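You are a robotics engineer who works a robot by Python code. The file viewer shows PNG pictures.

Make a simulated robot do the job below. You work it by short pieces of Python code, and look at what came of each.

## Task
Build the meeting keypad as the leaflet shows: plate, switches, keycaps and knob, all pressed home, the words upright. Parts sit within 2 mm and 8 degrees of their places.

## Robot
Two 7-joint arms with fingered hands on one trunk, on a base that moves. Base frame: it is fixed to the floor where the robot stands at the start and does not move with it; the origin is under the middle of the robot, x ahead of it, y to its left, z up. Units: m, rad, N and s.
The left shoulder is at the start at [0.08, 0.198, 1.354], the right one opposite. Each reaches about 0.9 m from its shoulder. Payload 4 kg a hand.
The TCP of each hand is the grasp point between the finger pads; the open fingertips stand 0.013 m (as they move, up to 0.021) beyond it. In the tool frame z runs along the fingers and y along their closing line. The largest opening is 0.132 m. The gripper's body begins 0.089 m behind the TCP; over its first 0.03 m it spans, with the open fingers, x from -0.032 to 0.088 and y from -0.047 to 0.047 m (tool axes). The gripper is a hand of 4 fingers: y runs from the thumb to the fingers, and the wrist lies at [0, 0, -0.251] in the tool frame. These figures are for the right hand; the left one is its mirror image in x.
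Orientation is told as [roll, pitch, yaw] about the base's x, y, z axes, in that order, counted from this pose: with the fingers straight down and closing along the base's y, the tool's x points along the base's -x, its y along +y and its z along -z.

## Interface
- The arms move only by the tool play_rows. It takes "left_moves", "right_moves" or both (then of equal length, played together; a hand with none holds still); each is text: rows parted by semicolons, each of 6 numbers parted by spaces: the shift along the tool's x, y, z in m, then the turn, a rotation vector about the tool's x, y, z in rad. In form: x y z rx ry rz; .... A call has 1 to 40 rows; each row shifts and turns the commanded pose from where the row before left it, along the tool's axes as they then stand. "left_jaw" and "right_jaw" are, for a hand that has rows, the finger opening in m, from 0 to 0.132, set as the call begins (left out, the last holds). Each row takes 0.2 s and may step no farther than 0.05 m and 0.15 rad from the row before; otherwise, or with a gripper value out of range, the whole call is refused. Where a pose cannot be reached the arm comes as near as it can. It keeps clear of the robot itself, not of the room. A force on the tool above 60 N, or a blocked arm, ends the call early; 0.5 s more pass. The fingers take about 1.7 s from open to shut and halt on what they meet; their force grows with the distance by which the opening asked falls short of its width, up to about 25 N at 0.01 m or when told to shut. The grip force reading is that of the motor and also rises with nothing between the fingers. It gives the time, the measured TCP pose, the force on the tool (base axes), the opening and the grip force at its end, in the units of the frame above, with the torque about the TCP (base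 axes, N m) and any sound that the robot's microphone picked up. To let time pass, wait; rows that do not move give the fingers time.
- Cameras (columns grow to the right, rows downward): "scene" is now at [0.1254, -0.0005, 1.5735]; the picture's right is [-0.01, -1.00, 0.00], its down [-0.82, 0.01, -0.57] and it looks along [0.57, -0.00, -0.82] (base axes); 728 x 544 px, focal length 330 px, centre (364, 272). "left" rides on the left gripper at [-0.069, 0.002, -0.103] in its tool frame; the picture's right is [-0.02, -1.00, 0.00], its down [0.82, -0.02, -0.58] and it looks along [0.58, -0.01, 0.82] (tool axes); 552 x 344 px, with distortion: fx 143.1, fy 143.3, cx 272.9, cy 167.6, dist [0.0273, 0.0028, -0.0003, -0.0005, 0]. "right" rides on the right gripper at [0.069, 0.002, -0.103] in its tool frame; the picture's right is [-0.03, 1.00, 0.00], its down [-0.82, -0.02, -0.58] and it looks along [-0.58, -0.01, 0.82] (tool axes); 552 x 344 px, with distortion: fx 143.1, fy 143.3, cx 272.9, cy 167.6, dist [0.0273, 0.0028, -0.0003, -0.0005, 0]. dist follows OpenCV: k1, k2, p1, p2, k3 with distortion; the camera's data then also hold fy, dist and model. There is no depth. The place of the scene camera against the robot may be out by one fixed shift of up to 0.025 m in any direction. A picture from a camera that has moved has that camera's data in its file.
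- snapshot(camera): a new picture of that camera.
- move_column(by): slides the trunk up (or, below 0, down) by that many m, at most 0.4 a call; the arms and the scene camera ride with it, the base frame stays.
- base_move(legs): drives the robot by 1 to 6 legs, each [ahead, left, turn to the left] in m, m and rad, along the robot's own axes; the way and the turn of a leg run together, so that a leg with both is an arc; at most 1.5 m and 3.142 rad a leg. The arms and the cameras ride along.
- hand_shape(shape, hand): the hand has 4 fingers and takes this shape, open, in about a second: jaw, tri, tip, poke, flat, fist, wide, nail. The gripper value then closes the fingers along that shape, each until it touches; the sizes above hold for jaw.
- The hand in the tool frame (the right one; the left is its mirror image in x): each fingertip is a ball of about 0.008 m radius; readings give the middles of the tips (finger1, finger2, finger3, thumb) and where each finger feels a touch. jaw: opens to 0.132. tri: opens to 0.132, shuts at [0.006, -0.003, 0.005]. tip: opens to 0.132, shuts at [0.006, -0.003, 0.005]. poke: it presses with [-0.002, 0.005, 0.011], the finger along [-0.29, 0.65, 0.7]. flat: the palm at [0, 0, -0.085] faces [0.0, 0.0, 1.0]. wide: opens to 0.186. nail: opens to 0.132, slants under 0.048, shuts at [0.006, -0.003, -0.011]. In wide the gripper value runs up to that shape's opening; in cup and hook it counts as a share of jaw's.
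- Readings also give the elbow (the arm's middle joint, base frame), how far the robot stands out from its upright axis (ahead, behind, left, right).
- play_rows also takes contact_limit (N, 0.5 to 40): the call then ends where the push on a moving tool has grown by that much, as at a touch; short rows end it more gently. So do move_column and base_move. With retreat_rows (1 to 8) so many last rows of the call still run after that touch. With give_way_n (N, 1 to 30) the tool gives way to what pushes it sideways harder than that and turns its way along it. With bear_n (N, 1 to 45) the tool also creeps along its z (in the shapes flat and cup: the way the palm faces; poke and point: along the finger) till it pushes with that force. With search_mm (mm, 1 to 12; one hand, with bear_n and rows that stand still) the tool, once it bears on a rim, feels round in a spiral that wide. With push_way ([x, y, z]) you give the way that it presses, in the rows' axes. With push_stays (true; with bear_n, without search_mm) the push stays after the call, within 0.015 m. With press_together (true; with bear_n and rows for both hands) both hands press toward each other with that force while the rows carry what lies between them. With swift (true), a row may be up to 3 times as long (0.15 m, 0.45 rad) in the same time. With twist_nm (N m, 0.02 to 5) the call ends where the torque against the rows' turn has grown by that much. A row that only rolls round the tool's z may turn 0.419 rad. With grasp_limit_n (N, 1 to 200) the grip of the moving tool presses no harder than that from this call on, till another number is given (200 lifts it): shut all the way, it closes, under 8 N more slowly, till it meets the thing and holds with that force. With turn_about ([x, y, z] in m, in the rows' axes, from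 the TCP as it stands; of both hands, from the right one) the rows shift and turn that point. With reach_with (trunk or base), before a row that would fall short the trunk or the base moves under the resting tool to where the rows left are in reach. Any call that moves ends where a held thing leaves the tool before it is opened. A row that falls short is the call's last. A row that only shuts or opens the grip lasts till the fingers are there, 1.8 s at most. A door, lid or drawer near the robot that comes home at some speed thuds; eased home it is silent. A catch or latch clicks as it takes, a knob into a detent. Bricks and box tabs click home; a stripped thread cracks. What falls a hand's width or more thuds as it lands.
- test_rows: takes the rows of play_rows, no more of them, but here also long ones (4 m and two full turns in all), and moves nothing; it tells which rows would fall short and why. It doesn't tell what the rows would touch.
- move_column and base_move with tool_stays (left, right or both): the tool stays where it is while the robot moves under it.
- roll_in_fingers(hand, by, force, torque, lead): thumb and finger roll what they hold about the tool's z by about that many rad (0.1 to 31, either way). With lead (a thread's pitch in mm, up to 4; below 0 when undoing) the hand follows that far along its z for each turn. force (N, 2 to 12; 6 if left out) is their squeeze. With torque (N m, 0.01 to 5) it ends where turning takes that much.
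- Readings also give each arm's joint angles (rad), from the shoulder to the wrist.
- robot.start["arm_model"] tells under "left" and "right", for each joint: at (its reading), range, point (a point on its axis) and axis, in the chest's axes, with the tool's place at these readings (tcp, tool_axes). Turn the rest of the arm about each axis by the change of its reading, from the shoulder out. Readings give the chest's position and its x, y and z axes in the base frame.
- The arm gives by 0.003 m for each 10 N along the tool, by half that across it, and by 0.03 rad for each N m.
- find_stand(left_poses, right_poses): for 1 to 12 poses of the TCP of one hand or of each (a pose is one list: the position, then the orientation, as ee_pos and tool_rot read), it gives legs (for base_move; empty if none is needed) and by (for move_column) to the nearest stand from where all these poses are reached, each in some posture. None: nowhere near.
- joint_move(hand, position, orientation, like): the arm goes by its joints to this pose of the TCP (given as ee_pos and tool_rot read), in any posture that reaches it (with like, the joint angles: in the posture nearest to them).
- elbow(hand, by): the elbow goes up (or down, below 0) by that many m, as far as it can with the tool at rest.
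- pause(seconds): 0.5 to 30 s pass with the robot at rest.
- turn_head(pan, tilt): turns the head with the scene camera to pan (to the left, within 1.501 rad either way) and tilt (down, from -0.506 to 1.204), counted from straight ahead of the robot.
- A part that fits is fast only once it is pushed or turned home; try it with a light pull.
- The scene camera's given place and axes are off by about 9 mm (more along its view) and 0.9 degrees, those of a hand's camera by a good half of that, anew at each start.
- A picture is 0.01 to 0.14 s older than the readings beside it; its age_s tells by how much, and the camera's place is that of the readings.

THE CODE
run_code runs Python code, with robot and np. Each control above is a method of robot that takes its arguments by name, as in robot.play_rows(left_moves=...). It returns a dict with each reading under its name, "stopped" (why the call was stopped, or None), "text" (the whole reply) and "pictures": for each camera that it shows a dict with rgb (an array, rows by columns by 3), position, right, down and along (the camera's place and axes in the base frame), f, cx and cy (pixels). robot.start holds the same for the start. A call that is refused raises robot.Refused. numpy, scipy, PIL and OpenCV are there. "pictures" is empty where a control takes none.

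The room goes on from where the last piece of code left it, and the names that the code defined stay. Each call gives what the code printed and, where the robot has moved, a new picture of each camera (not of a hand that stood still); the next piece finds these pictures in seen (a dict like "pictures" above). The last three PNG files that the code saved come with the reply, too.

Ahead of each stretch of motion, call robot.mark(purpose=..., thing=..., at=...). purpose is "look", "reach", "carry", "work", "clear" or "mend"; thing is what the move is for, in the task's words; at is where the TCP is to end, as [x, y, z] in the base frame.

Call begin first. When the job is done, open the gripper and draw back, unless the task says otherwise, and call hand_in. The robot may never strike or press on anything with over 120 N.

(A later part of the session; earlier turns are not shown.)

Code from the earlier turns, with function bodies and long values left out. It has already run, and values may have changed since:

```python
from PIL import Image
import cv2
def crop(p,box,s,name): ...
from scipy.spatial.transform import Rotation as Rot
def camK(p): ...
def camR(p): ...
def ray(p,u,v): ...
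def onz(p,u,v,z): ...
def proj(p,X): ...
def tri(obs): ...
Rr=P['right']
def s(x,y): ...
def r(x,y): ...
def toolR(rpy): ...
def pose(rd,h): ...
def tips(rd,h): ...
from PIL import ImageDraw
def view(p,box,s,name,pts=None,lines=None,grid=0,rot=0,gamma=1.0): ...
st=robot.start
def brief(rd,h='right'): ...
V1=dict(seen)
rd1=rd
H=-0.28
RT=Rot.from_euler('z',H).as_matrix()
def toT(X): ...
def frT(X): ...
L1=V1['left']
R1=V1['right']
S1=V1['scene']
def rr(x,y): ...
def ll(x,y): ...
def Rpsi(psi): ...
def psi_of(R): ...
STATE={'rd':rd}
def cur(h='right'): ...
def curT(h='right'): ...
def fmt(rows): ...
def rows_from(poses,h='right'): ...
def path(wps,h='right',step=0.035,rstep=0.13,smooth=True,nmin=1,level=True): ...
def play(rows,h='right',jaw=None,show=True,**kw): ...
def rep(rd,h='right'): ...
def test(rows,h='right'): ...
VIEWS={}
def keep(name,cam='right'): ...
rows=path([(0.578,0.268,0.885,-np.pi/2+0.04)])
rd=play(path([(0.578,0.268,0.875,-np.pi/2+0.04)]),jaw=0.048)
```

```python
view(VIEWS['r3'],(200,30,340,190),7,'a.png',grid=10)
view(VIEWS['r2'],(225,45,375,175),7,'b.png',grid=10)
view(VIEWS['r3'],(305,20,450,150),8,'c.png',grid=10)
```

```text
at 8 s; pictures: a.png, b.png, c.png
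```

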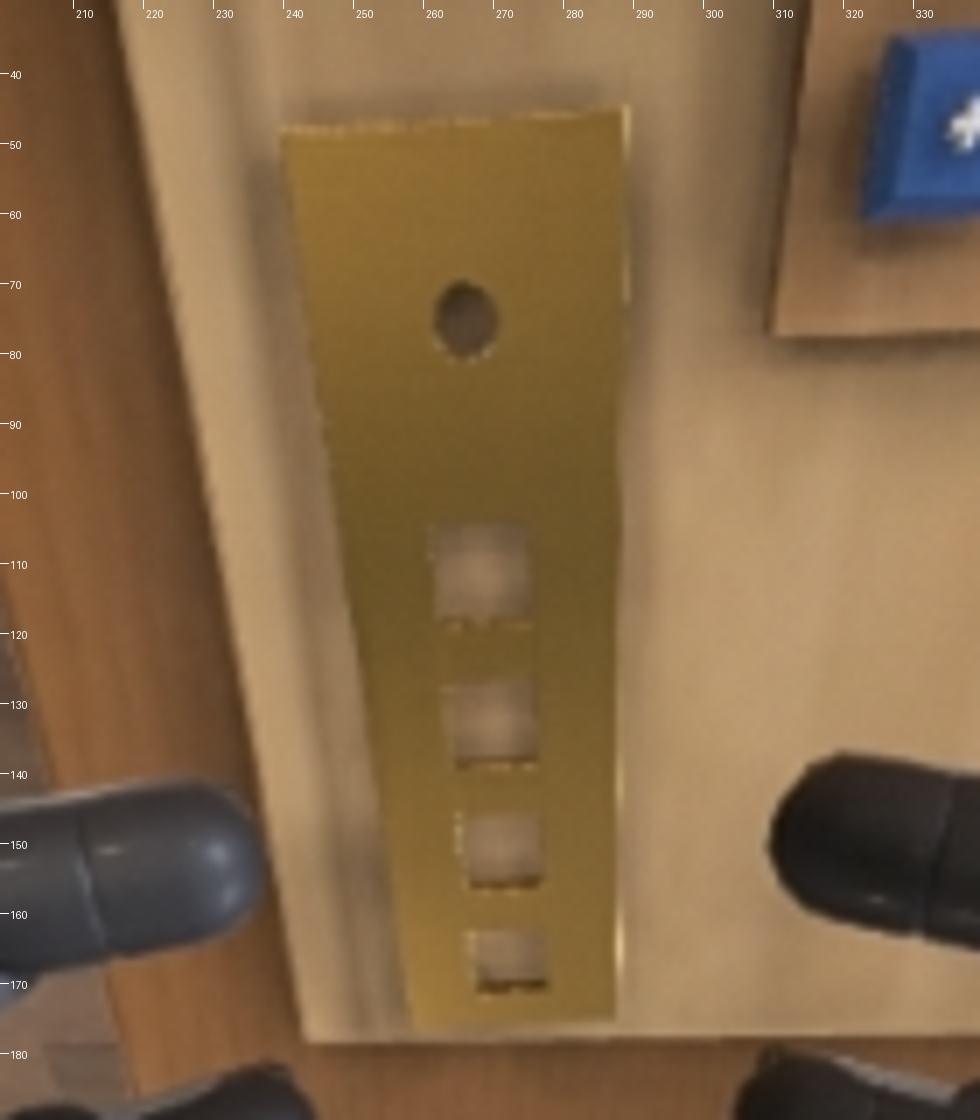

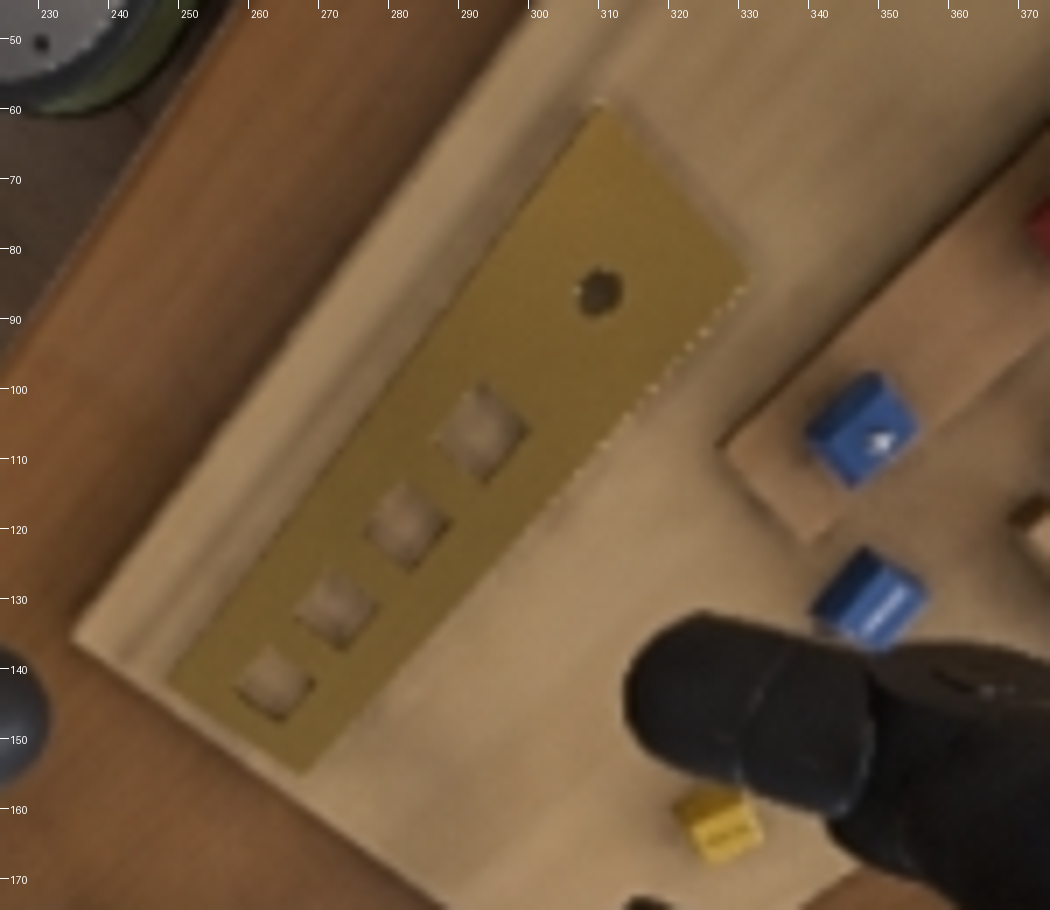

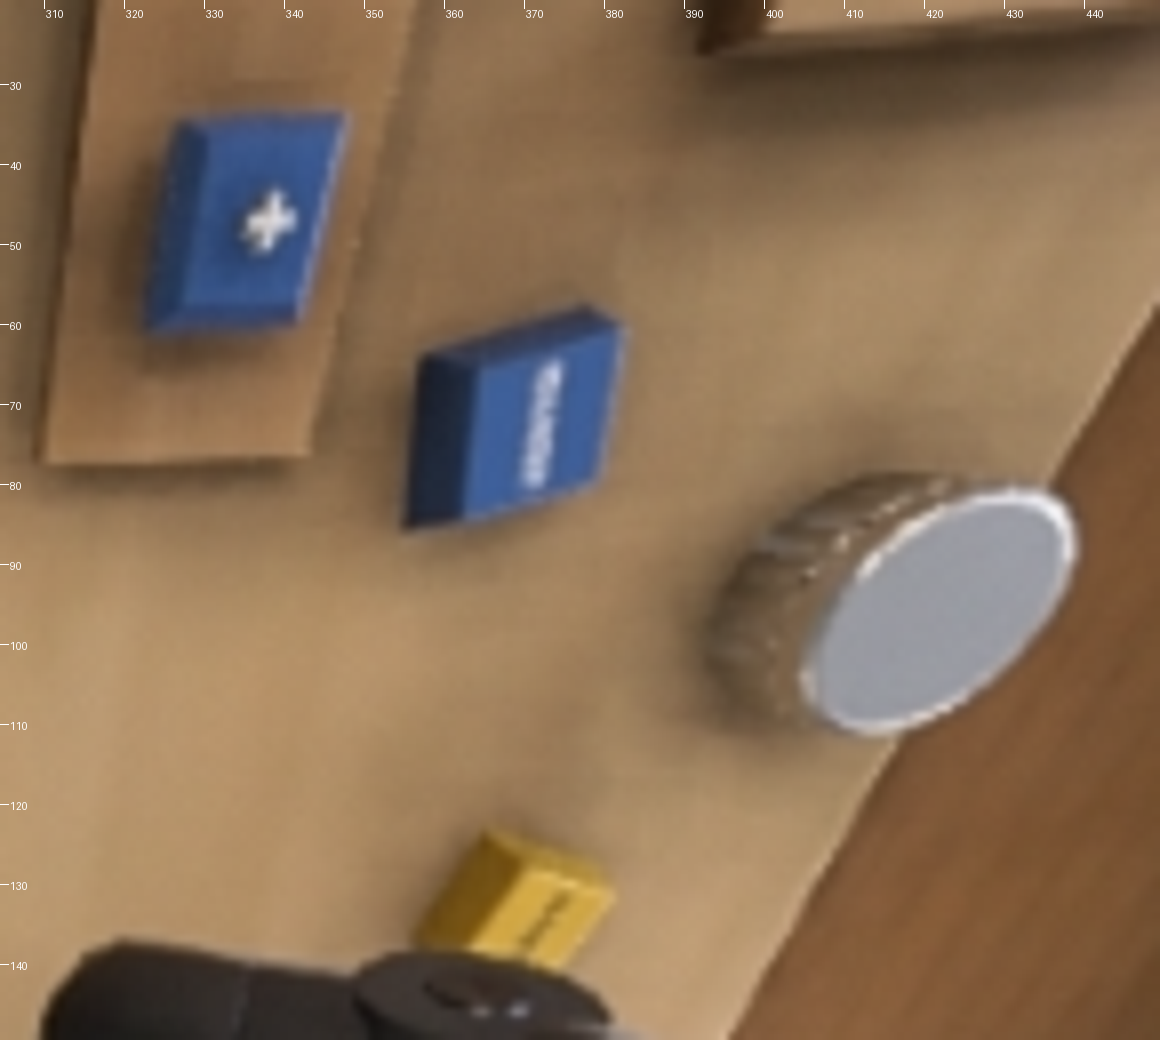

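```python
from scipy.optimize import least_squares
OBS={}
def add(v,box,s,**pts):
    for k,(x,y) in pts.items(): OBS.setdefault(v,{})[k]=(box[0]+x/s-0.5,box[1]+y/s-0.5)
add('r3',(200,30),7,pNL=(280,127),pFL=(631,104),pFR=(617,1019),pNR=(411,1027),pO=(466,320),h1=(481,573),h2=(492,722),h3=(503,848),h4=(510,959),tNR=(305,1043))
add('r3',(305,20),8,sB=(271,220),stNR=(41,464),stFR=(311,456),knob=(940,610),cB=(541,425))
add('r2',(225,45),7,pNL=(600,98),pFL=(753,276),pFR=(301,777),pNR=(164,682),pO=(600,293),h1=(482,432),h2=(407,524),h3=(337,609),h4=(275,684),tNR=(70,637),sB=(882,441),stNR=(722,447),stFR=(811,543),cB=(883,607))
add('r1',(240,85),6,pNL=(488,157),pFL=(488,283),pFR=(91,319),pNR=(75,201),pO=(427,233),h1=(334,238),h2=(263,246),h3=(194,252),h4=(123,259),tNR=(42,129),tFR=(114,591),tNL=(1081,47),sB=(470,393),sR=(598,383),knob=(357,570),stNR=(412,341),cB=(408,464))
add('r0',(220,160),7,tNR=(820,155),tFR=(640,452),knob=(865,490))
add('r2',(0,0),2.5,sR=(964,189),sY=(1083,81))
CORR=np.zeros(6)
def corrected(p,c=None,dv=None):
    c=CORR if c is None else c
    R=camR(p); U,_,Vt=np.linalg.svd(R); R=U@Vt
    pos=np.array(p['position'])+R@c[:3]; R=R@Rot.from_rotvec(c[3:]).as_matrix()
    if dv is not None:
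        piv=np.array(p['rd']['right_ee_pos']); D=Rot.from_rotvec(dv[3:]).as_matrix()
        pos=piv+D@(pos-piv)+dv[:3]; R=D@R
    q=dict(p); q.update(position=pos,right=R[:,0],down=R[:,1],along=R[:,2]); return q
def bundle(extra=None,sp=0.0003,sr=0.0015,spx=0.35):
    global CORR,PT,DV
    vs=list(OBS); names=sorted({k for v in vs for k in OBS[v] if sum(k in OBS[w] for w in vs)>=2})
    X0=np.array([tri([(corrected(VIEWS[v]),*OBS[v][k]) for v in vs if k in OBS[v]])[0] for k in names])
    ix={k:i for i,k in enumerate(names)}
    def f(x,detail=False):
        c=x[:6]; dv=x[6:6+6*len(vs)].reshape(-1,6); X=x[6+6*len(vs):].reshape(-1,3); res=[];det={}
        for v,d in zip(vs,dv):
            ks=[k for k in OBS[v] if k in ix]
            e=proj(corrected(VIEWS[v],c,d),X[[ix[k] for k in ks]])-np.array([OBS[v][k] for k in ks])
            det[v]=dict(zip(ks,np.round(e,1).tolist())); res.append(e.ravel()/spx)
            m=5 if v=='r0' else 1
            res.append(d/np.r_[[sp*m]*3,[sr]*3])
        res.append(c/np.r_[[0.004]*3,[0.008]*3])
        if extra: res.append(extra(c,{k:X[i] for k,i in ix.items()}))
        return det if detail else np.concatenate(res)
    x0=np.r_[CORR,np.zeros(6*len(vs)),X0.ravel()]
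    s_=least_squares(f,x0,x_scale=1e-3,loss='soft_l1',f_scale=2)
    cov=np.linalg.inv(s_.jac.T@s_.jac); sd=np.sqrt(np.diag(cov))
    CORR=s_.x[:6]; DV=dict(zip(vs,s_.x[6:6+6*len(vs)].reshape(-1,6))); X=s_.x[6+6*len(vs):].reshape(-1,3)
    PT={k:toT(X[i]) for k,i in ix.items()}
    print('corr',CORR,'sd',sd[:6],'cost',s_.cost)
    SD=sd[6+6*len(vs):].reshape(-1,3)
    for k in names: print(k,PT[k],SD[ix[k]])
    for v,d in f(s_.x,True).items(): print(v,np.round(DV[v]*1000,1),{k:e for k,e in d.items() if max(map(abs,e))>0.5})
bundle()
print('plate len',np.linalg.norm(PT['pNL']-PT['pNR']),np.linalg.norm(PT['pFL']-PT['pFR']),'w',np.linalg.norm(PT['pNL']-PT['pFL']),np.linalg.norm(PT['pNR']-PT['pFR']))
for n in ['r2','r3']:
    p=VIEWS[n];tp,tR=pose(p['rd'],'right');print(tR.T@(p['position']-tp),(tR.T@camR(p)).T.ravel())
view(VIEWS['r3'],(190,120,360,220),7,'a.png',proj(corrected(VIEWS['r3']),tips(VIEWS['r3']['rd'],'right')),grid=10,gamma=0.7)
```

```text
corr [-0.0015  0.0044  0.0035 -0.0047  0.0033  0.0072] sd [0.0014 0.0029 0.0039 0.0042 0.0054 0.0055] cost 19.77797690851767
cB [0.6627 0.3235 0.8268] [0.002  0.001  0.0058]
h1 [0.572  0.2892 0.8206] [0.0007 0.0008 0.0051]
h2 [0.5738 0.2655 0.8199] [0.0007 0.0008 0.0051]
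h3 [0.5757 0.2411 0.8187] [0.0007 0.0009 0.0051]
h4 [0.5772 0.2167 0.8187] [0.0007 0.001  0.005 ]
knob [0.7104 0.3061 0.8333] [0.0017 0.0013 0.0051]
pFL [0.5899 0.342  0.8212] [0.0011 0.001  0.0055]
pFR [0.5989 0.2025 0.8195] [0.0007 0.0012 0.005 ]
pNL [0.548  0.3394 0.818 ] [0.0009 0.0011 0.0051]
pNR [0.5569 0.2014 0.8211] [0.0007 0.0011 0.005 ]
pO [0.5703 0.3208 0.8221] [0.0008 0.0009 0.0052]
sB [0.6246 0.3394 0.8384] [0.0016 0.001  0.0057]
sR [0.6258 0.3869 0.8318] [0.006  0.0028 0.0108]
stFR [0.6385 0.3209 0.8276] [0.0018 0.001  0.0059]
stNR [0.6099 0.3198 0.8236] [0.0011 0.0009 0.0054]
tFR [0.7292 0.1993 0.8201] [0.0022 0.0015 0.0053]
tNR [0.5345 0.1931 0.8164] [0.0007 0.001  0.0049]
r3 [-0.2 -0.1 -0.  -0.3  0.3  0.5] {}
r2 [ 0.3  0.2 -0.2  0.8 -0.8 -0.6] {}
r1 [-0.1 -0.2  0.2 -0.7  0.1  0. ] {'pFL': [-1.2, 0.1]}
r0 [0.7 0.5 0.4 0.1 0.  0. ] {}
plate len 0.13836370773805248 0.13983986099626503 w 0.04209455626832186 0.042001812394847106
[ 0.0684  0.0012 -0.1052] [-0.0255  0.9997  0.0034 -0.8152 -0.0188 -0.579  -0.5787 -0.0175  0.8153]
[ 0.0693  0.002  -0.1043] [-0.0258  0.9997 -0.0013 -0.8166 -0.0217 -0.5767 -0.5766 -0.0138  0.8169]
at 8 s; pictures: a.png
```

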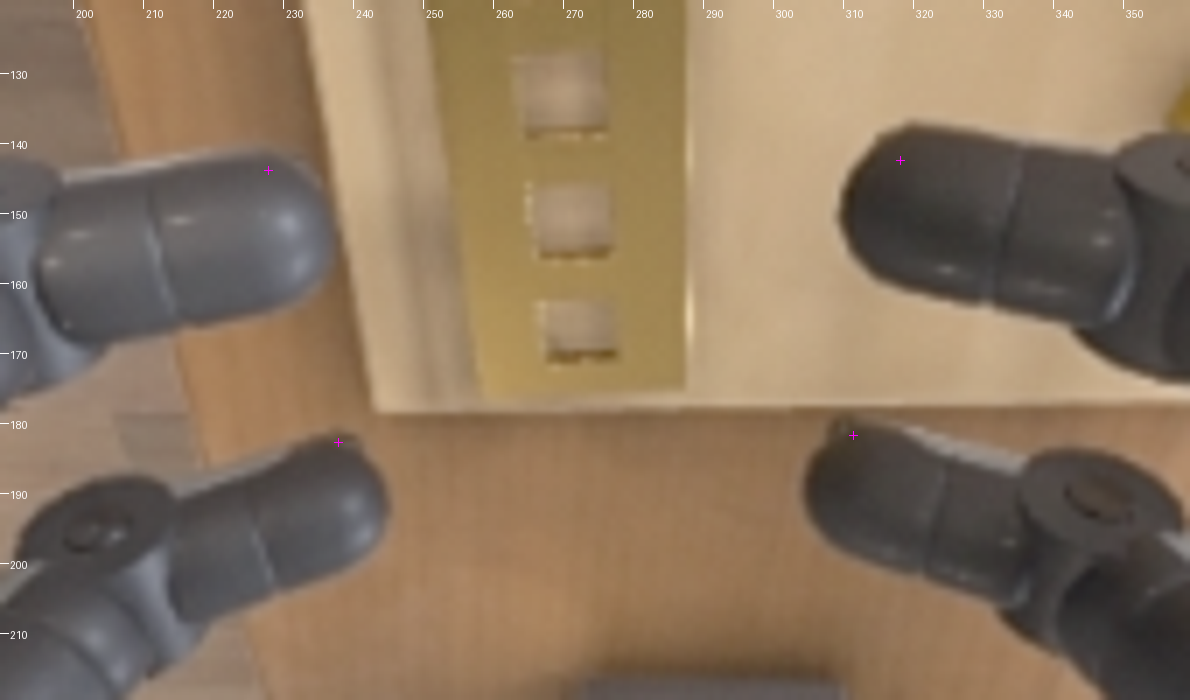

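```python
from scipy.ndimage import map_coordinates,gaussian_filter
x=robot.snapshot(camera='right'); print(x.keys()); print(x.get('right_ee_pos'),STATE['rd']['right_ee_pos'],x.get('right_tool_rot'),x['pictures']['right']['position'],VIEWS['r3']['position'],x.get('right_fingertips'))
def samp(img,pts):
    pts=np.asarray(pts); return np.stack([map_coordinates(img[...,c].astype(float),[pts[...,1],pts[...,0]],order=3,mode='nearest') for c in range(3)],-1)
def edge_along(img,p0,d,half=3.0):
    t=np.arange(-half,half+.01,0.1); v=samp(img,np.array(p0)+t[:,None]*np.array(d))
    g=np.linalg.norm(np.gradient(v,axis=0),axis=1); i=np.argmax(g)
    return np.array(p0)+t[i]*np.array(d),g[i]*10
def ball_edges(p,c,r,a0,a1,n=9):
    out=[]
    for a in np.radians(np.linspace(a0,a1,n)):
        d=np.array([np.cos(a),np.sin(a)]); q,g=edge_along(p['rgb'],np.array(c)+r*d,d,2.5); out.append(q)
    return np.array(out)
BALL=[('r3',(0.018,-0.032,-0.011),ball_edges(VIEWS['r3'],(226,152.5),11.3,-35,70)),
('r3',(0.018,0.032,-0.011),ball_edges(VIEWS['r3'],(320.5,149),11.3,110,205)),
('r3',(-0.018,-0.032,-0.011),ball_edges(VIEWS['r3'],(236,191),9,-25,70)),
('r3',(-0.018,0.032,-0.011),ball_edges(VIEWS['r3'],(313.3,189),9,110,205)),
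('r0',(0.018,-0.074,0.005),ball_edges(VIEWS['r0'],(176,143.5),11,-90,20)),
('r0',(0.018,0.074,0.005),ball_edges(VIEWS['r0'],(371,137.5),11,160,260)),
('r0',(-0.018,-0.074,0.005),ball_edges(VIEWS['r0'],(193,181),9,-90,20)),
('r0',(-0.018,0.074,0.005),ball_edges(VIEWS['r0'],(356.5,175.5),9,160,260))]
view(VIEWS['r3'],(190,120,360,220),7,'a.png',np.vstack([b[2] for b in BALL[:4]]),gamma=0.7)
view(VIEWS['r0'],(150,115,400,200),5,'b.png',np.vstack([b[2] for b in BALL[4:]]),gamma=0.7)
# nominal camera in the tool frame
Rs=[];ts=[]
for n in ['r0','r1']:
    p=VIEWS[n];tp,tR=pose(p['rd'],'right');ts.append(tR.T@(p['position']-tp));Rs.append(tR.T@camR(p))
print(ts,Rs)
```

```text
dict_keys(['stopped', 'text', 'taken', 'pictures'])
None [0.6288, 0.0959, 0.8746] None [0.6476 0.1633 0.9785] [0.6476 0.1633 0.9785] None
[array([ 0.0697,  0.0022, -0.1025]), array([ 0.0694,  0.0021, -0.1044])] [array([[-0.0249, -0.816 , -0.5775],
       [ 0.9997, -0.0201, -0.0146],
       [ 0.0003, -0.5776,  0.8162]]), array([[-0.0265, -0.8167, -0.5765],
       [ 0.9997, -0.0192, -0.0188],
       [ 0.0043, -0.5768,  0.8169]])]
at 8 s; pictures: a.png, b.png
```

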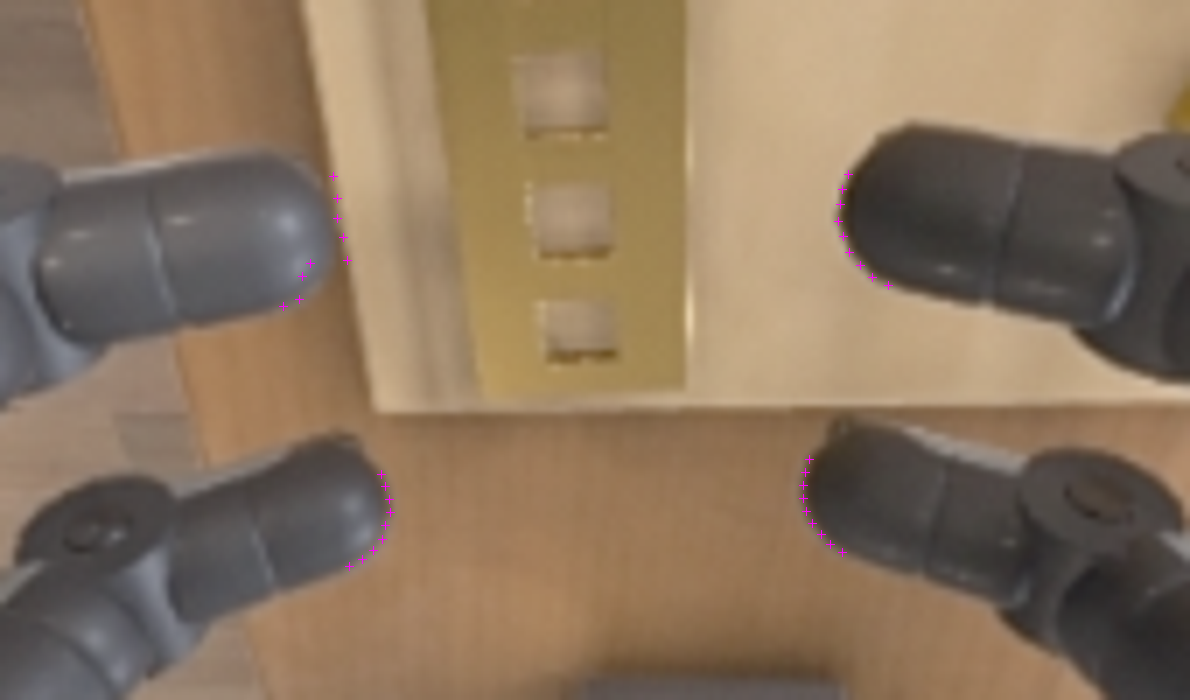

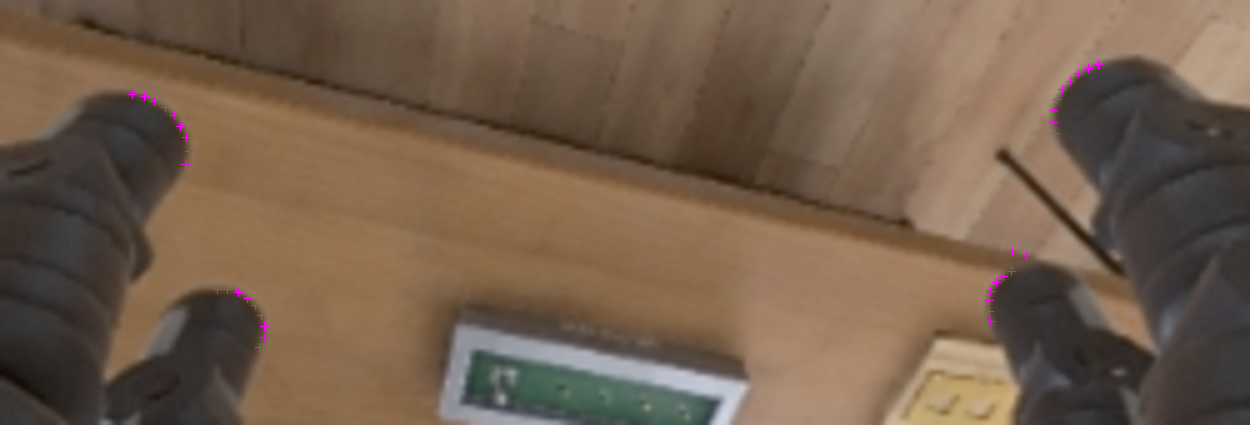

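```python
BALL[0]=('r3',BALL[0][1],np.array([(190+x/7-0.5,120+y/7-0.5) for x,y in [(333,225),(323,188),(329,205),(331,248),(320,272),(298,294),(283,305)]]))
BALL[7]=('r0',BALL[7][1],BALL[7][2][:-2])
def ortho(R):
    U,_,Vt=np.linalg.svd(R); return U@Vt
ts=[];Rs=[]
for n in ['r0','r1','r2','r3']:
    p=VIEWS[n];tp,tR=pose(p['rd'],'right');ts.append(tR.T@(p['position']-tp));Rs.append(tR.T@camR(p))
CT=np.mean(ts,0); CR=ortho(np.mean(Rs,0)); print(CT,CR)
def toolcam(c=None):
    q=dict(VIEWS['r0']); q.update(position=CT,right=CR[:,0],down=CR[:,1],along=CR[:,2]); return corrected(q,c)
BR=[(b[1],[camR(VIEWS['r0']).T@ray(VIEWS['r0'],*e) for e in b[2]]) for b in BALL]
RB=0.008
def ballres(c,rb=None):
    q=toolcam(c); R=camR(q); out=[]
    for ctr,rs in BR:
        d=R.T@(np.array(ctr)-q['position'])
        out+= [np.linalg.norm(np.cross(d,r_/np.linalg.norm(r_)))-(rb or RB) for r_ in rs]
    return np.array(out)
s_=least_squares(lambda x:np.r_[ballres(x[:6],x[6])/0.0004,x[:6]/np.r_[[0.005]*3,[0.008]*3]],np.r_[np.zeros(6),0.008],x_scale=1e-3)
print(s_.x,np.round(ballres(s_.x[:6],s_.x[6])*1000,1))
RB=s_.x[6]
bundle(extra=lambda c,X:ballres(c)/0.0006)
print('plate len',np.linalg.norm(PT['pNL']-PT['pNR']),np.linalg.norm(PT['pFL']-PT['pFR']),'w',np.linalg.norm(PT['pNL']-PT['pFL']),np.linalg.norm(PT['pNR']-PT['pFR']))
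```

```text
[ 0.0692  0.0019 -0.1041] [[-0.0256 -0.8161 -0.5773]
 [ 0.9997 -0.02   -0.0162]
 [ 0.0017 -0.5775  0.8164]]
[-0.0009  0.      0.0102  0.0101  0.0022  0.0105  0.0078] [-0.2  0.1 -0.1 -0.3 -0.5 -0.5 -0.3 -0.1 -0.  -0.2 -0.1 -0.2 -0.  -0.2 -0.1 -0.1 -0.1 -0.1  0.1  0.3  0.1  0.3  0.3  0.1  0.   0.1  0.1  0.   0.1  0.1  0.1
 -0.  -0.1 -0.   0.1  0.2  0.   0.1  0.1 -0.1 -0.1 -0.1 -0.4 -0.1 -0.2  0.1  0.   0.1  0.   0.2  0.1 -0.  -0.4 -0.2 -0.1 -0.   0.1  0.2  0.3  0.4  0.3  0.4
  0.2  0.2  0.3  0.1 -0.1 -0.3]
corr [-0.0008 -0.0018  0.0102 -0.0061  0.0016  0.011 ] sd [0.0004 0.0003 0.0003 0.0026 0.0026 0.0019] cost 29.160299797669207
cB [0.664  0.3241 0.8162] [0.0017 0.0007 0.003 ]
h1 [0.5723 0.2899 0.8101] [0.0004 0.0005 0.0017]
h2 [0.574  0.266  0.8095] [0.0004 0.0006 0.0017]
h3 [0.5758 0.2415 0.8084] [0.0005 0.0007 0.0016]
h4 [0.5773 0.217  0.8084] [0.0005 0.0009 0.0016]
knob [0.7116 0.3064 0.8234] [0.0015 0.0008 0.0019]
pFL [0.5906 0.3431 0.8106] [0.0006 0.0005 0.0024]
pFR [0.599  0.2026 0.8093] [0.0005 0.0011 0.0017]
pNL [0.5484 0.3406 0.8075] [0.0004 0.0005 0.0017]
pNR [0.5568 0.2016 0.811 ] [0.0006 0.001  0.0016]
pO [0.5708 0.3218 0.8115] [0.0004 0.0004 0.0019]
sB [0.6257 0.3403 0.8276] [0.0012 0.0004 0.0027]
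sR [0.6273 0.3884 0.8207] [0.0058 0.0024 0.0094]
stFR [0.6395 0.3215 0.817 ] [0.0014 0.0007 0.0033]
stNR [0.6107 0.3206 0.813 ] [0.0007 0.0005 0.0023]
tFR [0.7295 0.199  0.8105] [0.0022 0.0012 0.0025]
tNR [0.5342 0.1936 0.8065] [0.0006 0.0007 0.0012]
r3 [-0.3  0.1 -0.1 -0.1  0.6  0.4] {}
r2 [ 0.3  0.1 -0.1  0.6 -0.8 -0.7] {}
r1 [ 0.  -0.2  0.2 -0.9 -0.8  0.1] {'pFL': [-1.1, 0.1], 'pNR': [-0.6, 0.4]}
r0 [0.2 0.7 0.  0.  0.2 0.1] {}
plate len 0.13923637670239686 0.14075169915035135 w 0.04242983057542325 0.042268815708315234
at 8 s; pictures: none, as the robot has not moved
```

```python
def C(n): return corrected(VIEWS[n])
def onzT(p,u,v,z): return toT(onz(p,u,v,z))
def projT(p,X): return proj(p,frT(np.atleast_2d(X)))
def ortho_view(p,a0,a1,l0,l1,z,res=0.0002,name=None,pts=None,lines=None,gamma=1.0,tick=0.01):
    """top view as the robot's user sees it: up = +a, left = +l"""
    A=np.arange(a1,a0,-res);L=np.arange(l1,l0,-res)
    G=np.stack(np.broadcast_arrays(A[:,None],L[None,:],z),-1).reshape(-1,3)
    uv=projT(p,G).reshape(len(A),len(L),2).astype(np.float32)
    a=cv2.remap(p['rgb'],uv[...,0],uv[...,1],cv2.INTER_CUBIC)
    if gamma!=1: a=(255*(a/255.)**gamma).astype(np.uint8)
    im=Image.fromarray(a);d=ImageDraw.Draw(im);f=lambda q:((l1-q[1])/res,(a1-q[0])/res)
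    if tick:
        for l in np.arange(np.ceil(l0/tick)*tick,l1,tick): x=f((0,l))[0];d.line([(x,0),(x,7)],fill='white');d.text((x+2,6),'%.0f'%(l*1000),fill='white')
        for a_ in np.arange(np.ceil(a0/tick)*tick,a1,tick): y=f((a_,0))[1];d.line([(0,y),(7,y)],fill='white');d.text((9,y-5),'%.0f'%(a_*1000),fill='white')
    for q in (pts if pts is not None else []):
        x,y=f(q); d.line([(x-4,y),(x+4,y)],fill='magenta'); d.line([(x,y-4),(x,y+4)],fill='magenta')
    for Ln in (lines or []): d.line([f(q) for q in Ln],fill='magenta')
    if name: im.save(name)
    return im
robot.mark(purpose='reach',thing='plate',at=frT([0.5742,0.272,0.806]).tolist())
rd=play(path([(0.5742,0.272,0.84,np.radians(-86.5)),(0.5742,0.272,0.818,np.radians(-86.5))],step=0.02),jaw=0.044)
p=keep('r4'); print(rd['right_fingertips'])
view(p,(170,20,380,215),5,'a.png',projT(C('r4'),[PT[k] for k in ['pNL','pFL','pFR','pNR','pO','h1','h2','h3','h4','tNR']]),grid=10,gamma=0.8)
ortho_view(C('r4'),0.52,0.64,0.18,0.36,0.809,name='b.png')
```

```text
t 9.9 stop: None | T [0.5732 0.2717 0.8195] psi -86.80 tilt [0.004 0.001] F [-0.6 -1.5  0.1] Tq [ 0.03 -0.01  0.04] w 0.0428 grip 0.1
    right joints allow a turn about the tool's z of: [0.349, -5.76]
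[[0.0184, 0.0304, -0.0107], [-0.0173, 0.0304, -0.0109], [-0.0175, -0.0295, -0.011], [0.0177, -0.0299, -0.0104]]
at 10 s; pictures: scene, right, a.png, b.png
```

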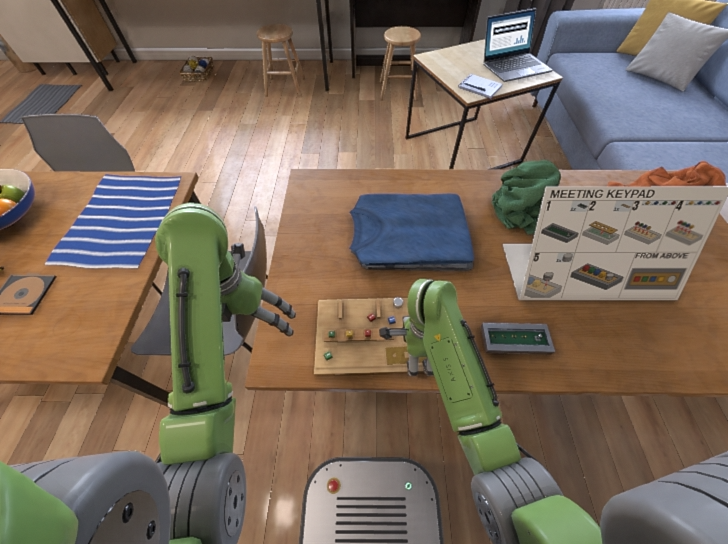

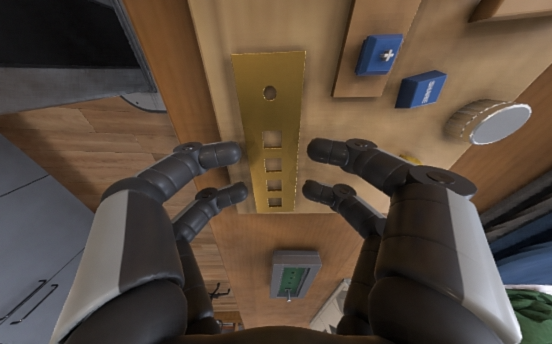

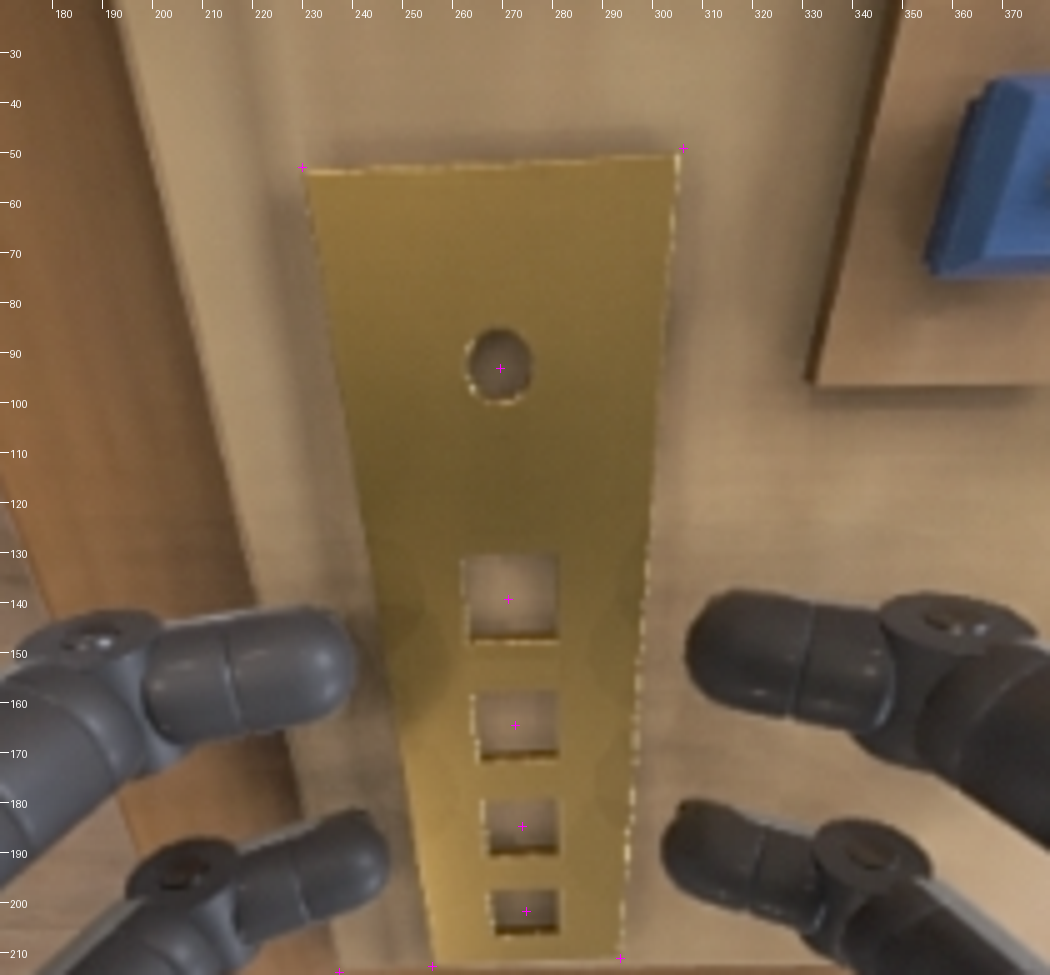

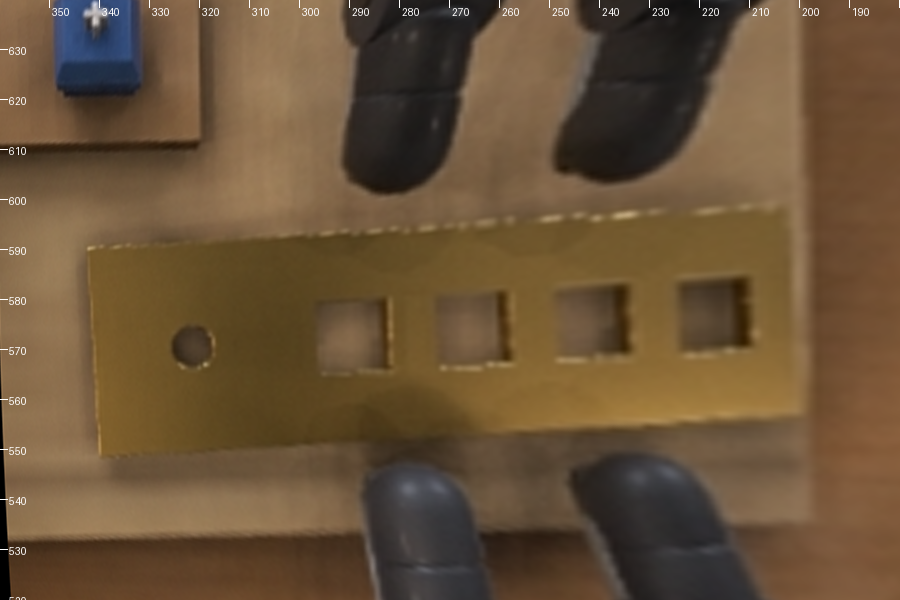

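```python
add('r4',(170,20),5,pNL=(304,171),pFL=(681,153),pO=(499,367),h1=(511,599),h2=(516,727),h3=(520,828),h4=(524,913),stNR=(817,384))
Z=[0,0,0,0,0,0]
rows=path([(0.5738,0.272,0.811,np.radians(-86.5))],step=0.005)
rd=play(rows+[Z]*4,bear_n=3)
```

```text
t 11.4 stop: None | T [0.5744 0.2731 0.8057] psi -86.17 tilt [0.005 0.001] F [-1.  -2.   4.2] Tq [-0.02  0.02  0.  ] w 0.0428 grip 0.1
    right joints allow a turn about the tool's z of: [0.349, -5.76]
at 11 s; pictures: scene, right
```

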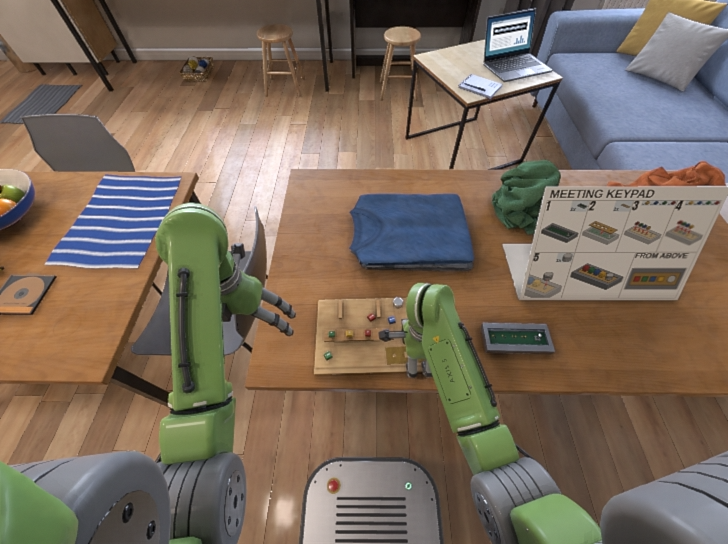

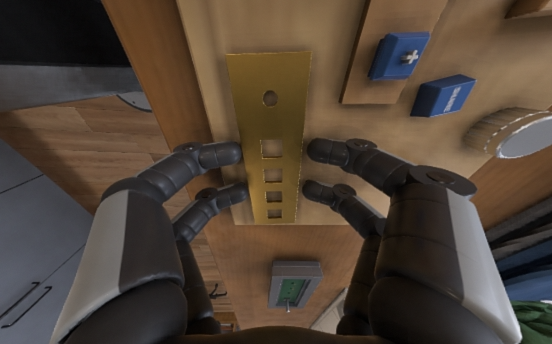

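```python
p=keep('r5')
ortho_view(C('r5'),0.645,0.685,0.305,0.345,0.816,res=0.00006,name='c.png')
rd=play([Z]*3,jaw=0.0,grasp_limit_n=6,bear_n=3); print(rd['right_fingertips'])
p=keep('r6')
view(p,(170,20,380,240),4,'a.png',grid=10,gamma=0.8)
```

```text
t 12.7 stop: None | T [0.5748 0.2733 0.806 ] psi -86.29 tilt [0.004 0.001] F [-0.4  0.9  2.2] Tq [0.01 0.02 0.  ] w 0.0365 grip 5.9
    right joints allow a turn about the tool's z of: [0.349, -5.76]
[[0.0178, 0.0251, -0.0113], [-0.018, 0.0258, -0.0107], [-0.0178, -0.0263, -0.0109], [0.0181, -0.0275, -0.0118]]
at 13 s; pictures: scene, right, c.png, a.png
```

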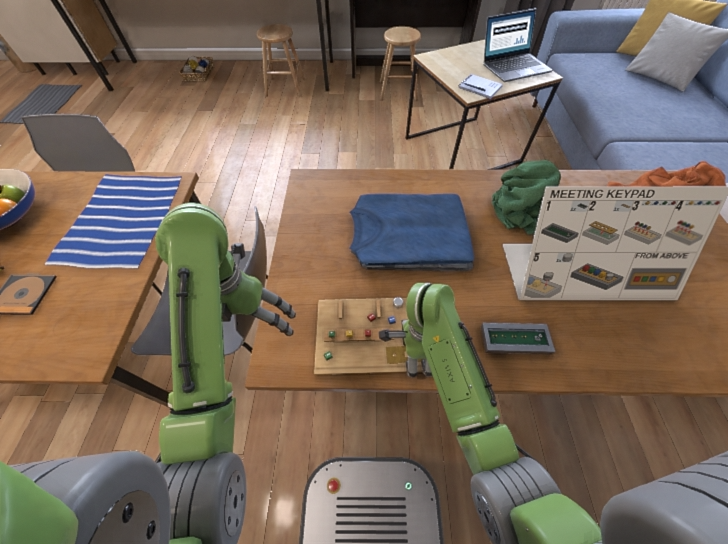

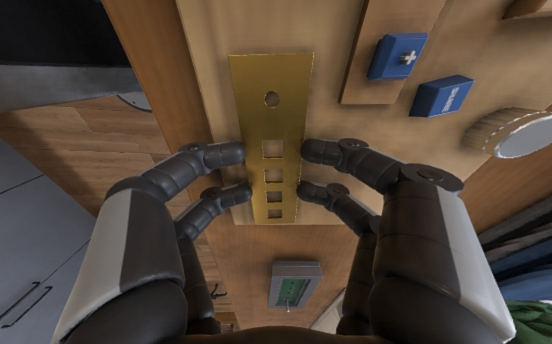

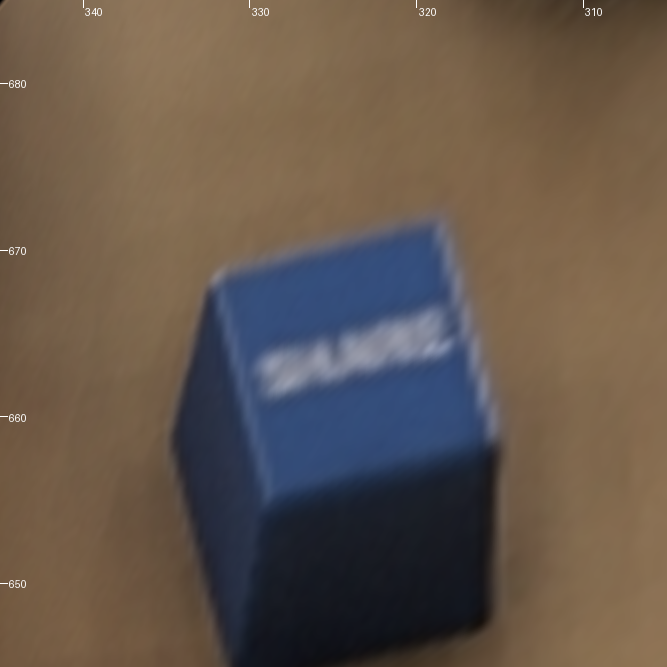

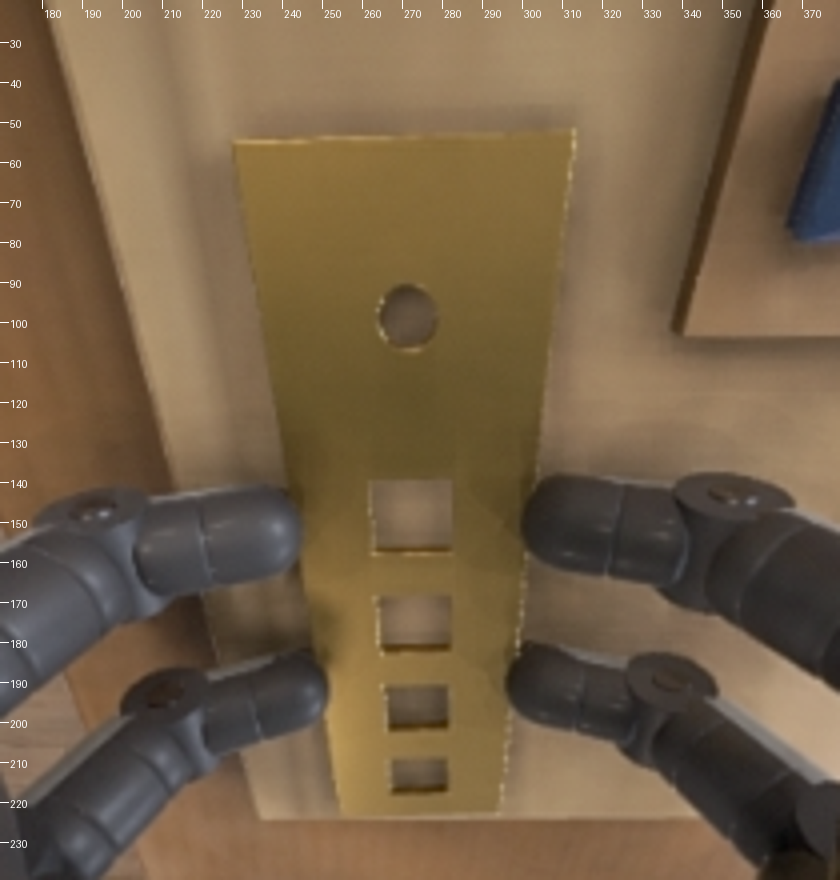

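```python
ims=[view(VIEWS['r0'],(228,168,308,215),12,None,grid=10,gamma=0.8)]
ims[0].save('a.png')
view(VIEWS['r3'],(260,205,325,275),13,'b.png',grid=10,gamma=0.7)
view(VIEWS['r6'],(260,250,335,320),13,'c.png',grid=10,gamma=0.7)
```

```text
at 13 s; pictures: a.png, b.png, c.png
```

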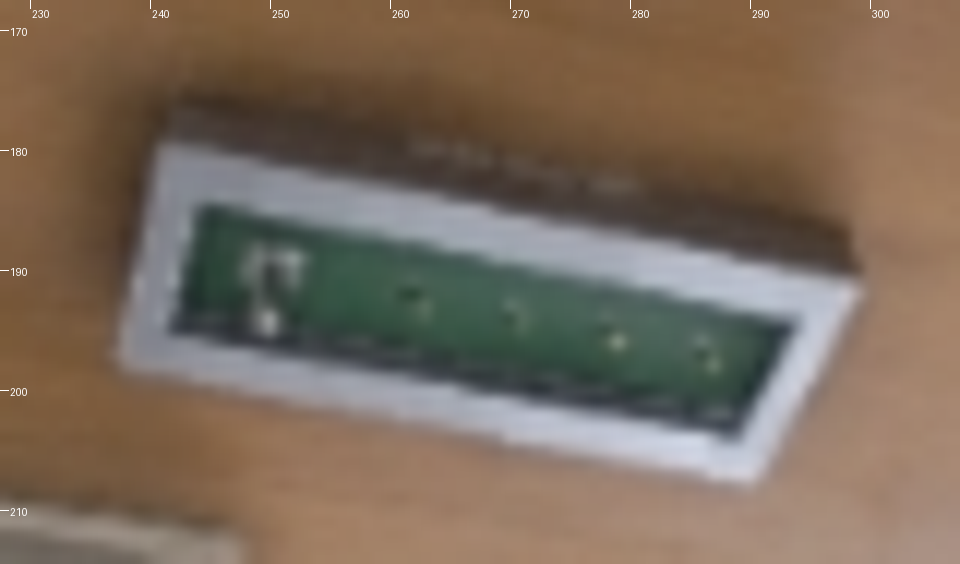

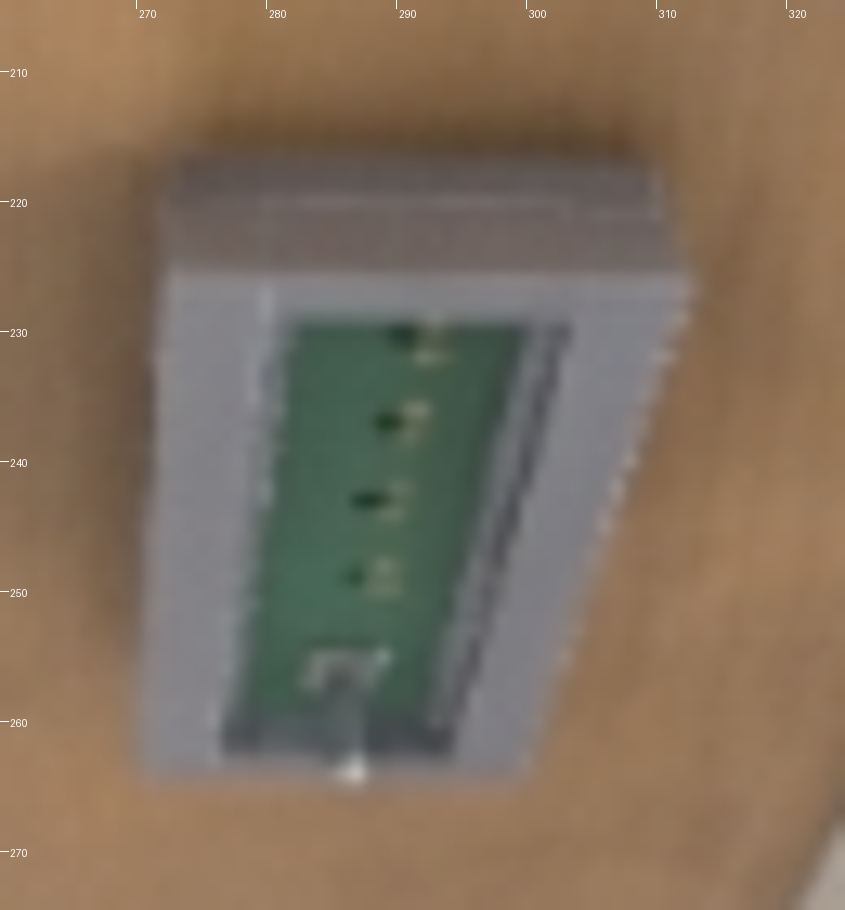

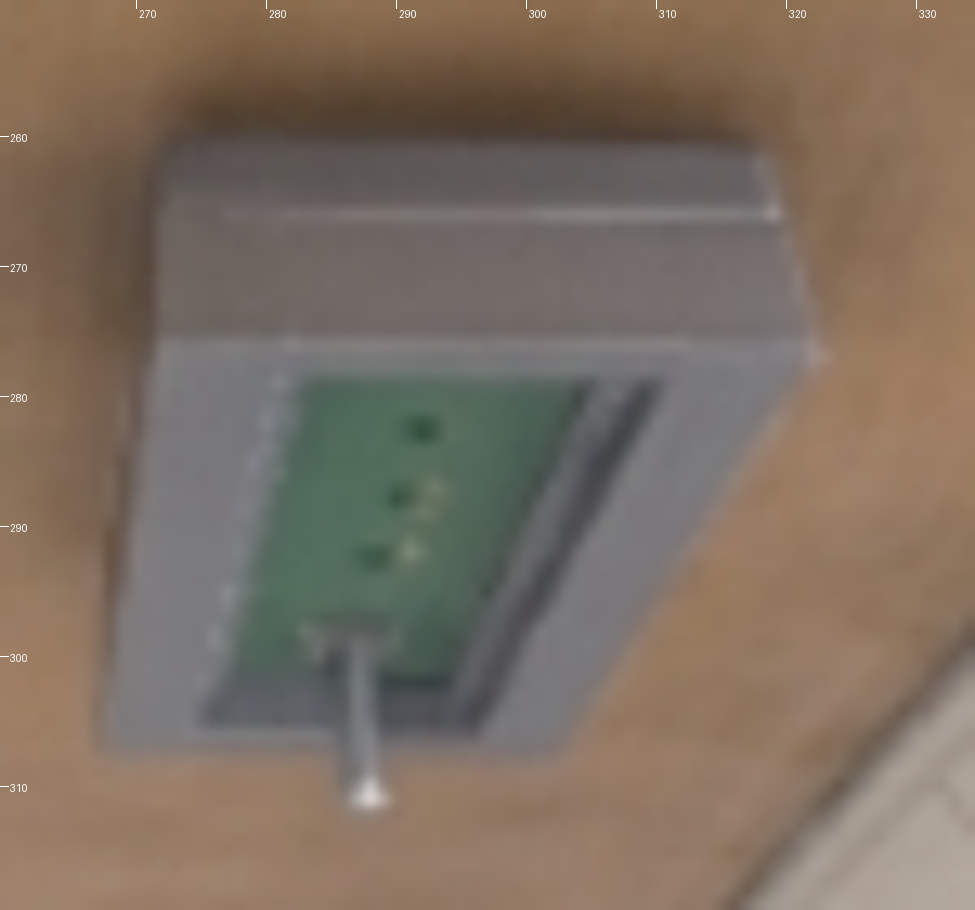

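```python
add('r0',(228,168),12,kNR=(158,143),kNL=(866,284),kFL=(755,487),kFR=(115,366),iFL=(738,441),iFR=(165,330),shaft=(267,322))
add('r3',(260,205),13,kNL=(166,270),kFL=(700,275),kFR=(528,782),kNR=(136,778),iFL=(574,321),iFR=(453,760),shaft=(350,770))
add('r6',(260,250),13,kNL=(156,345),kFL=(828,348),kFR=(560,757),kNR=(95,753),iFL=(667,378),iFR=(481,737),shaft=(368,795))
add('r1',(110,120),9,kNR=(84,116),kNL=(829,116),kFL=(912,386),iFL=(856,335))
add('r6',(170,20),4,stNR=(682,336),tNR=(259,820))
EX=lambda c,X:ballres(c)/0.0006
bundle(extra=EX)
rows=path([(0.5748,0.273,0.838,np.radians(-86.3))],step=0.008)
print(len(rows))
```

```text
corr [-0.0006 -0.0016  0.0102 -0.0045  0.      0.0104] sd [0.0003 0.0003 0.0003 0.0018 0.0022 0.0018] cost 43.84046742165738
cB [0.6641 0.324  0.8154] [0.0015 0.0006 0.0027]
h1 [0.5722 0.2897 0.8091] [0.0003 0.0004 0.0011]
h2 [0.5737 0.2658 0.8092] [0.0003 0.0005 0.001 ]
h3 [0.5752 0.2414 0.8085] [0.0003 0.0006 0.0009]
h4 [0.5767 0.2169 0.8084] [0.0004 0.0007 0.0009]
iFL [0.6346 0.0867 0.822 ] [0.0006 0.001  0.0008]
iFR [ 0.6308 -0.0538  0.8223] [0.0009 0.0014 0.0009]
kFL [0.6504 0.0964 0.8219] [0.0006 0.001  0.0008]
kFR [ 0.6449 -0.0636  0.8224] [0.001  0.0015 0.001 ]
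kNL [0.5772 0.099  0.8228] [0.0006 0.0008 0.0007]
kNR [ 0.5727 -0.0617  0.8225] [0.0009 0.0012 0.0009]
knob [0.7117 0.3061 0.8228] [0.0013 0.0008 0.0015]
pFL [0.5903 0.3429 0.81  ] [0.0006 0.0003 0.0022]
pFR [0.5986 0.2023 0.809 ] [0.0005 0.001  0.0015]
pNL [0.548  0.3405 0.8071] [0.0004 0.0003 0.0012]
pNR [0.5563 0.2015 0.8108] [0.0005 0.0009 0.0014]
pO [0.5704 0.3218 0.8105] [0.0003 0.0003 0.0014]
sB [0.6258 0.3403 0.8266] [0.001  0.0004 0.0024]
sR [0.6278 0.3889 0.8189] [0.0057 0.0023 0.0091]
shaft [ 0.6104 -0.0316  0.8325] [0.0009 0.0013 0.0009]
stFR [0.6396 0.3214 0.8162] [0.0014 0.0006 0.0031]
stNR [0.6111 0.3206 0.8106] [0.0006 0.0004 0.0014]
tFR [0.7293 0.1986 0.8098] [0.002  0.0011 0.0021]
tNR [0.5336 0.1934 0.8064] [0.0005 0.0006 0.0007]
r3 [-0.6  0.  -0.1 -0.1  0.9 -0.5] {}
r2 [ 0.1  0.  -0.1  0.3 -0.4 -0.8] {}
r1 [ 0.  -0.1  0.2 -0.5 -0.6 -0.1] {'pFL': [-1.2, 0.0], 'pNR': [-0.6, 0.3], 'cB': [0.1, 0.6]}
r0 [0.  0.8 0.4 0.  0.2 0.1] {}
r4 [-0.3  0.2 -0.   0.1  0.1  0.3] {}
r6 [ 1.  -0.1  0.1 -0.1 -0.1  1. ] {}
6
at 13 s; pictures: none, as the robot has not moved
```

```python
def seg_rows(segs,h='right'):
    """chain several path() pieces into one list of rows: segs = [(wps,kwargs),...]"""
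    save=STATE['rd']; rows=[]
    for wps,kw in segs:
        rows+=path(wps,h=h,**kw); w=wps[-1]
        fake=dict(STATE['rd']); fake[h+'_ee_pos']=frT(w[:3]); fake[h+'_tool_rot']=[0,0,H+w[3]]; STATE['rd']=fake
    STATE['rd']=save; return rows
d2r=np.radians
rows=seg_rows([([(0.5748,0.2733,0.838,d2r(-86.3))],dict(step=0.008,smooth=False)),
 ([(0.58,0.245,0.86,d2r(-62)),(0.607,0.05,0.865,d2r(62)),(0.6113,0.0165,0.852,d2r(88.2))],dict(step=0.03,rstep=0.14))])
print(len(rows)); test(rows)
```

```text
28
every row is in reach
right fingertips at the last pose, as now bent (base frame): [[0.563, -0.163, 0.862], [0.574, -0.128, 0.862], [0.622, -0.144, 0.862], [0.612, -0.178, 0.862]]
at 13 s; pictures: scene
```

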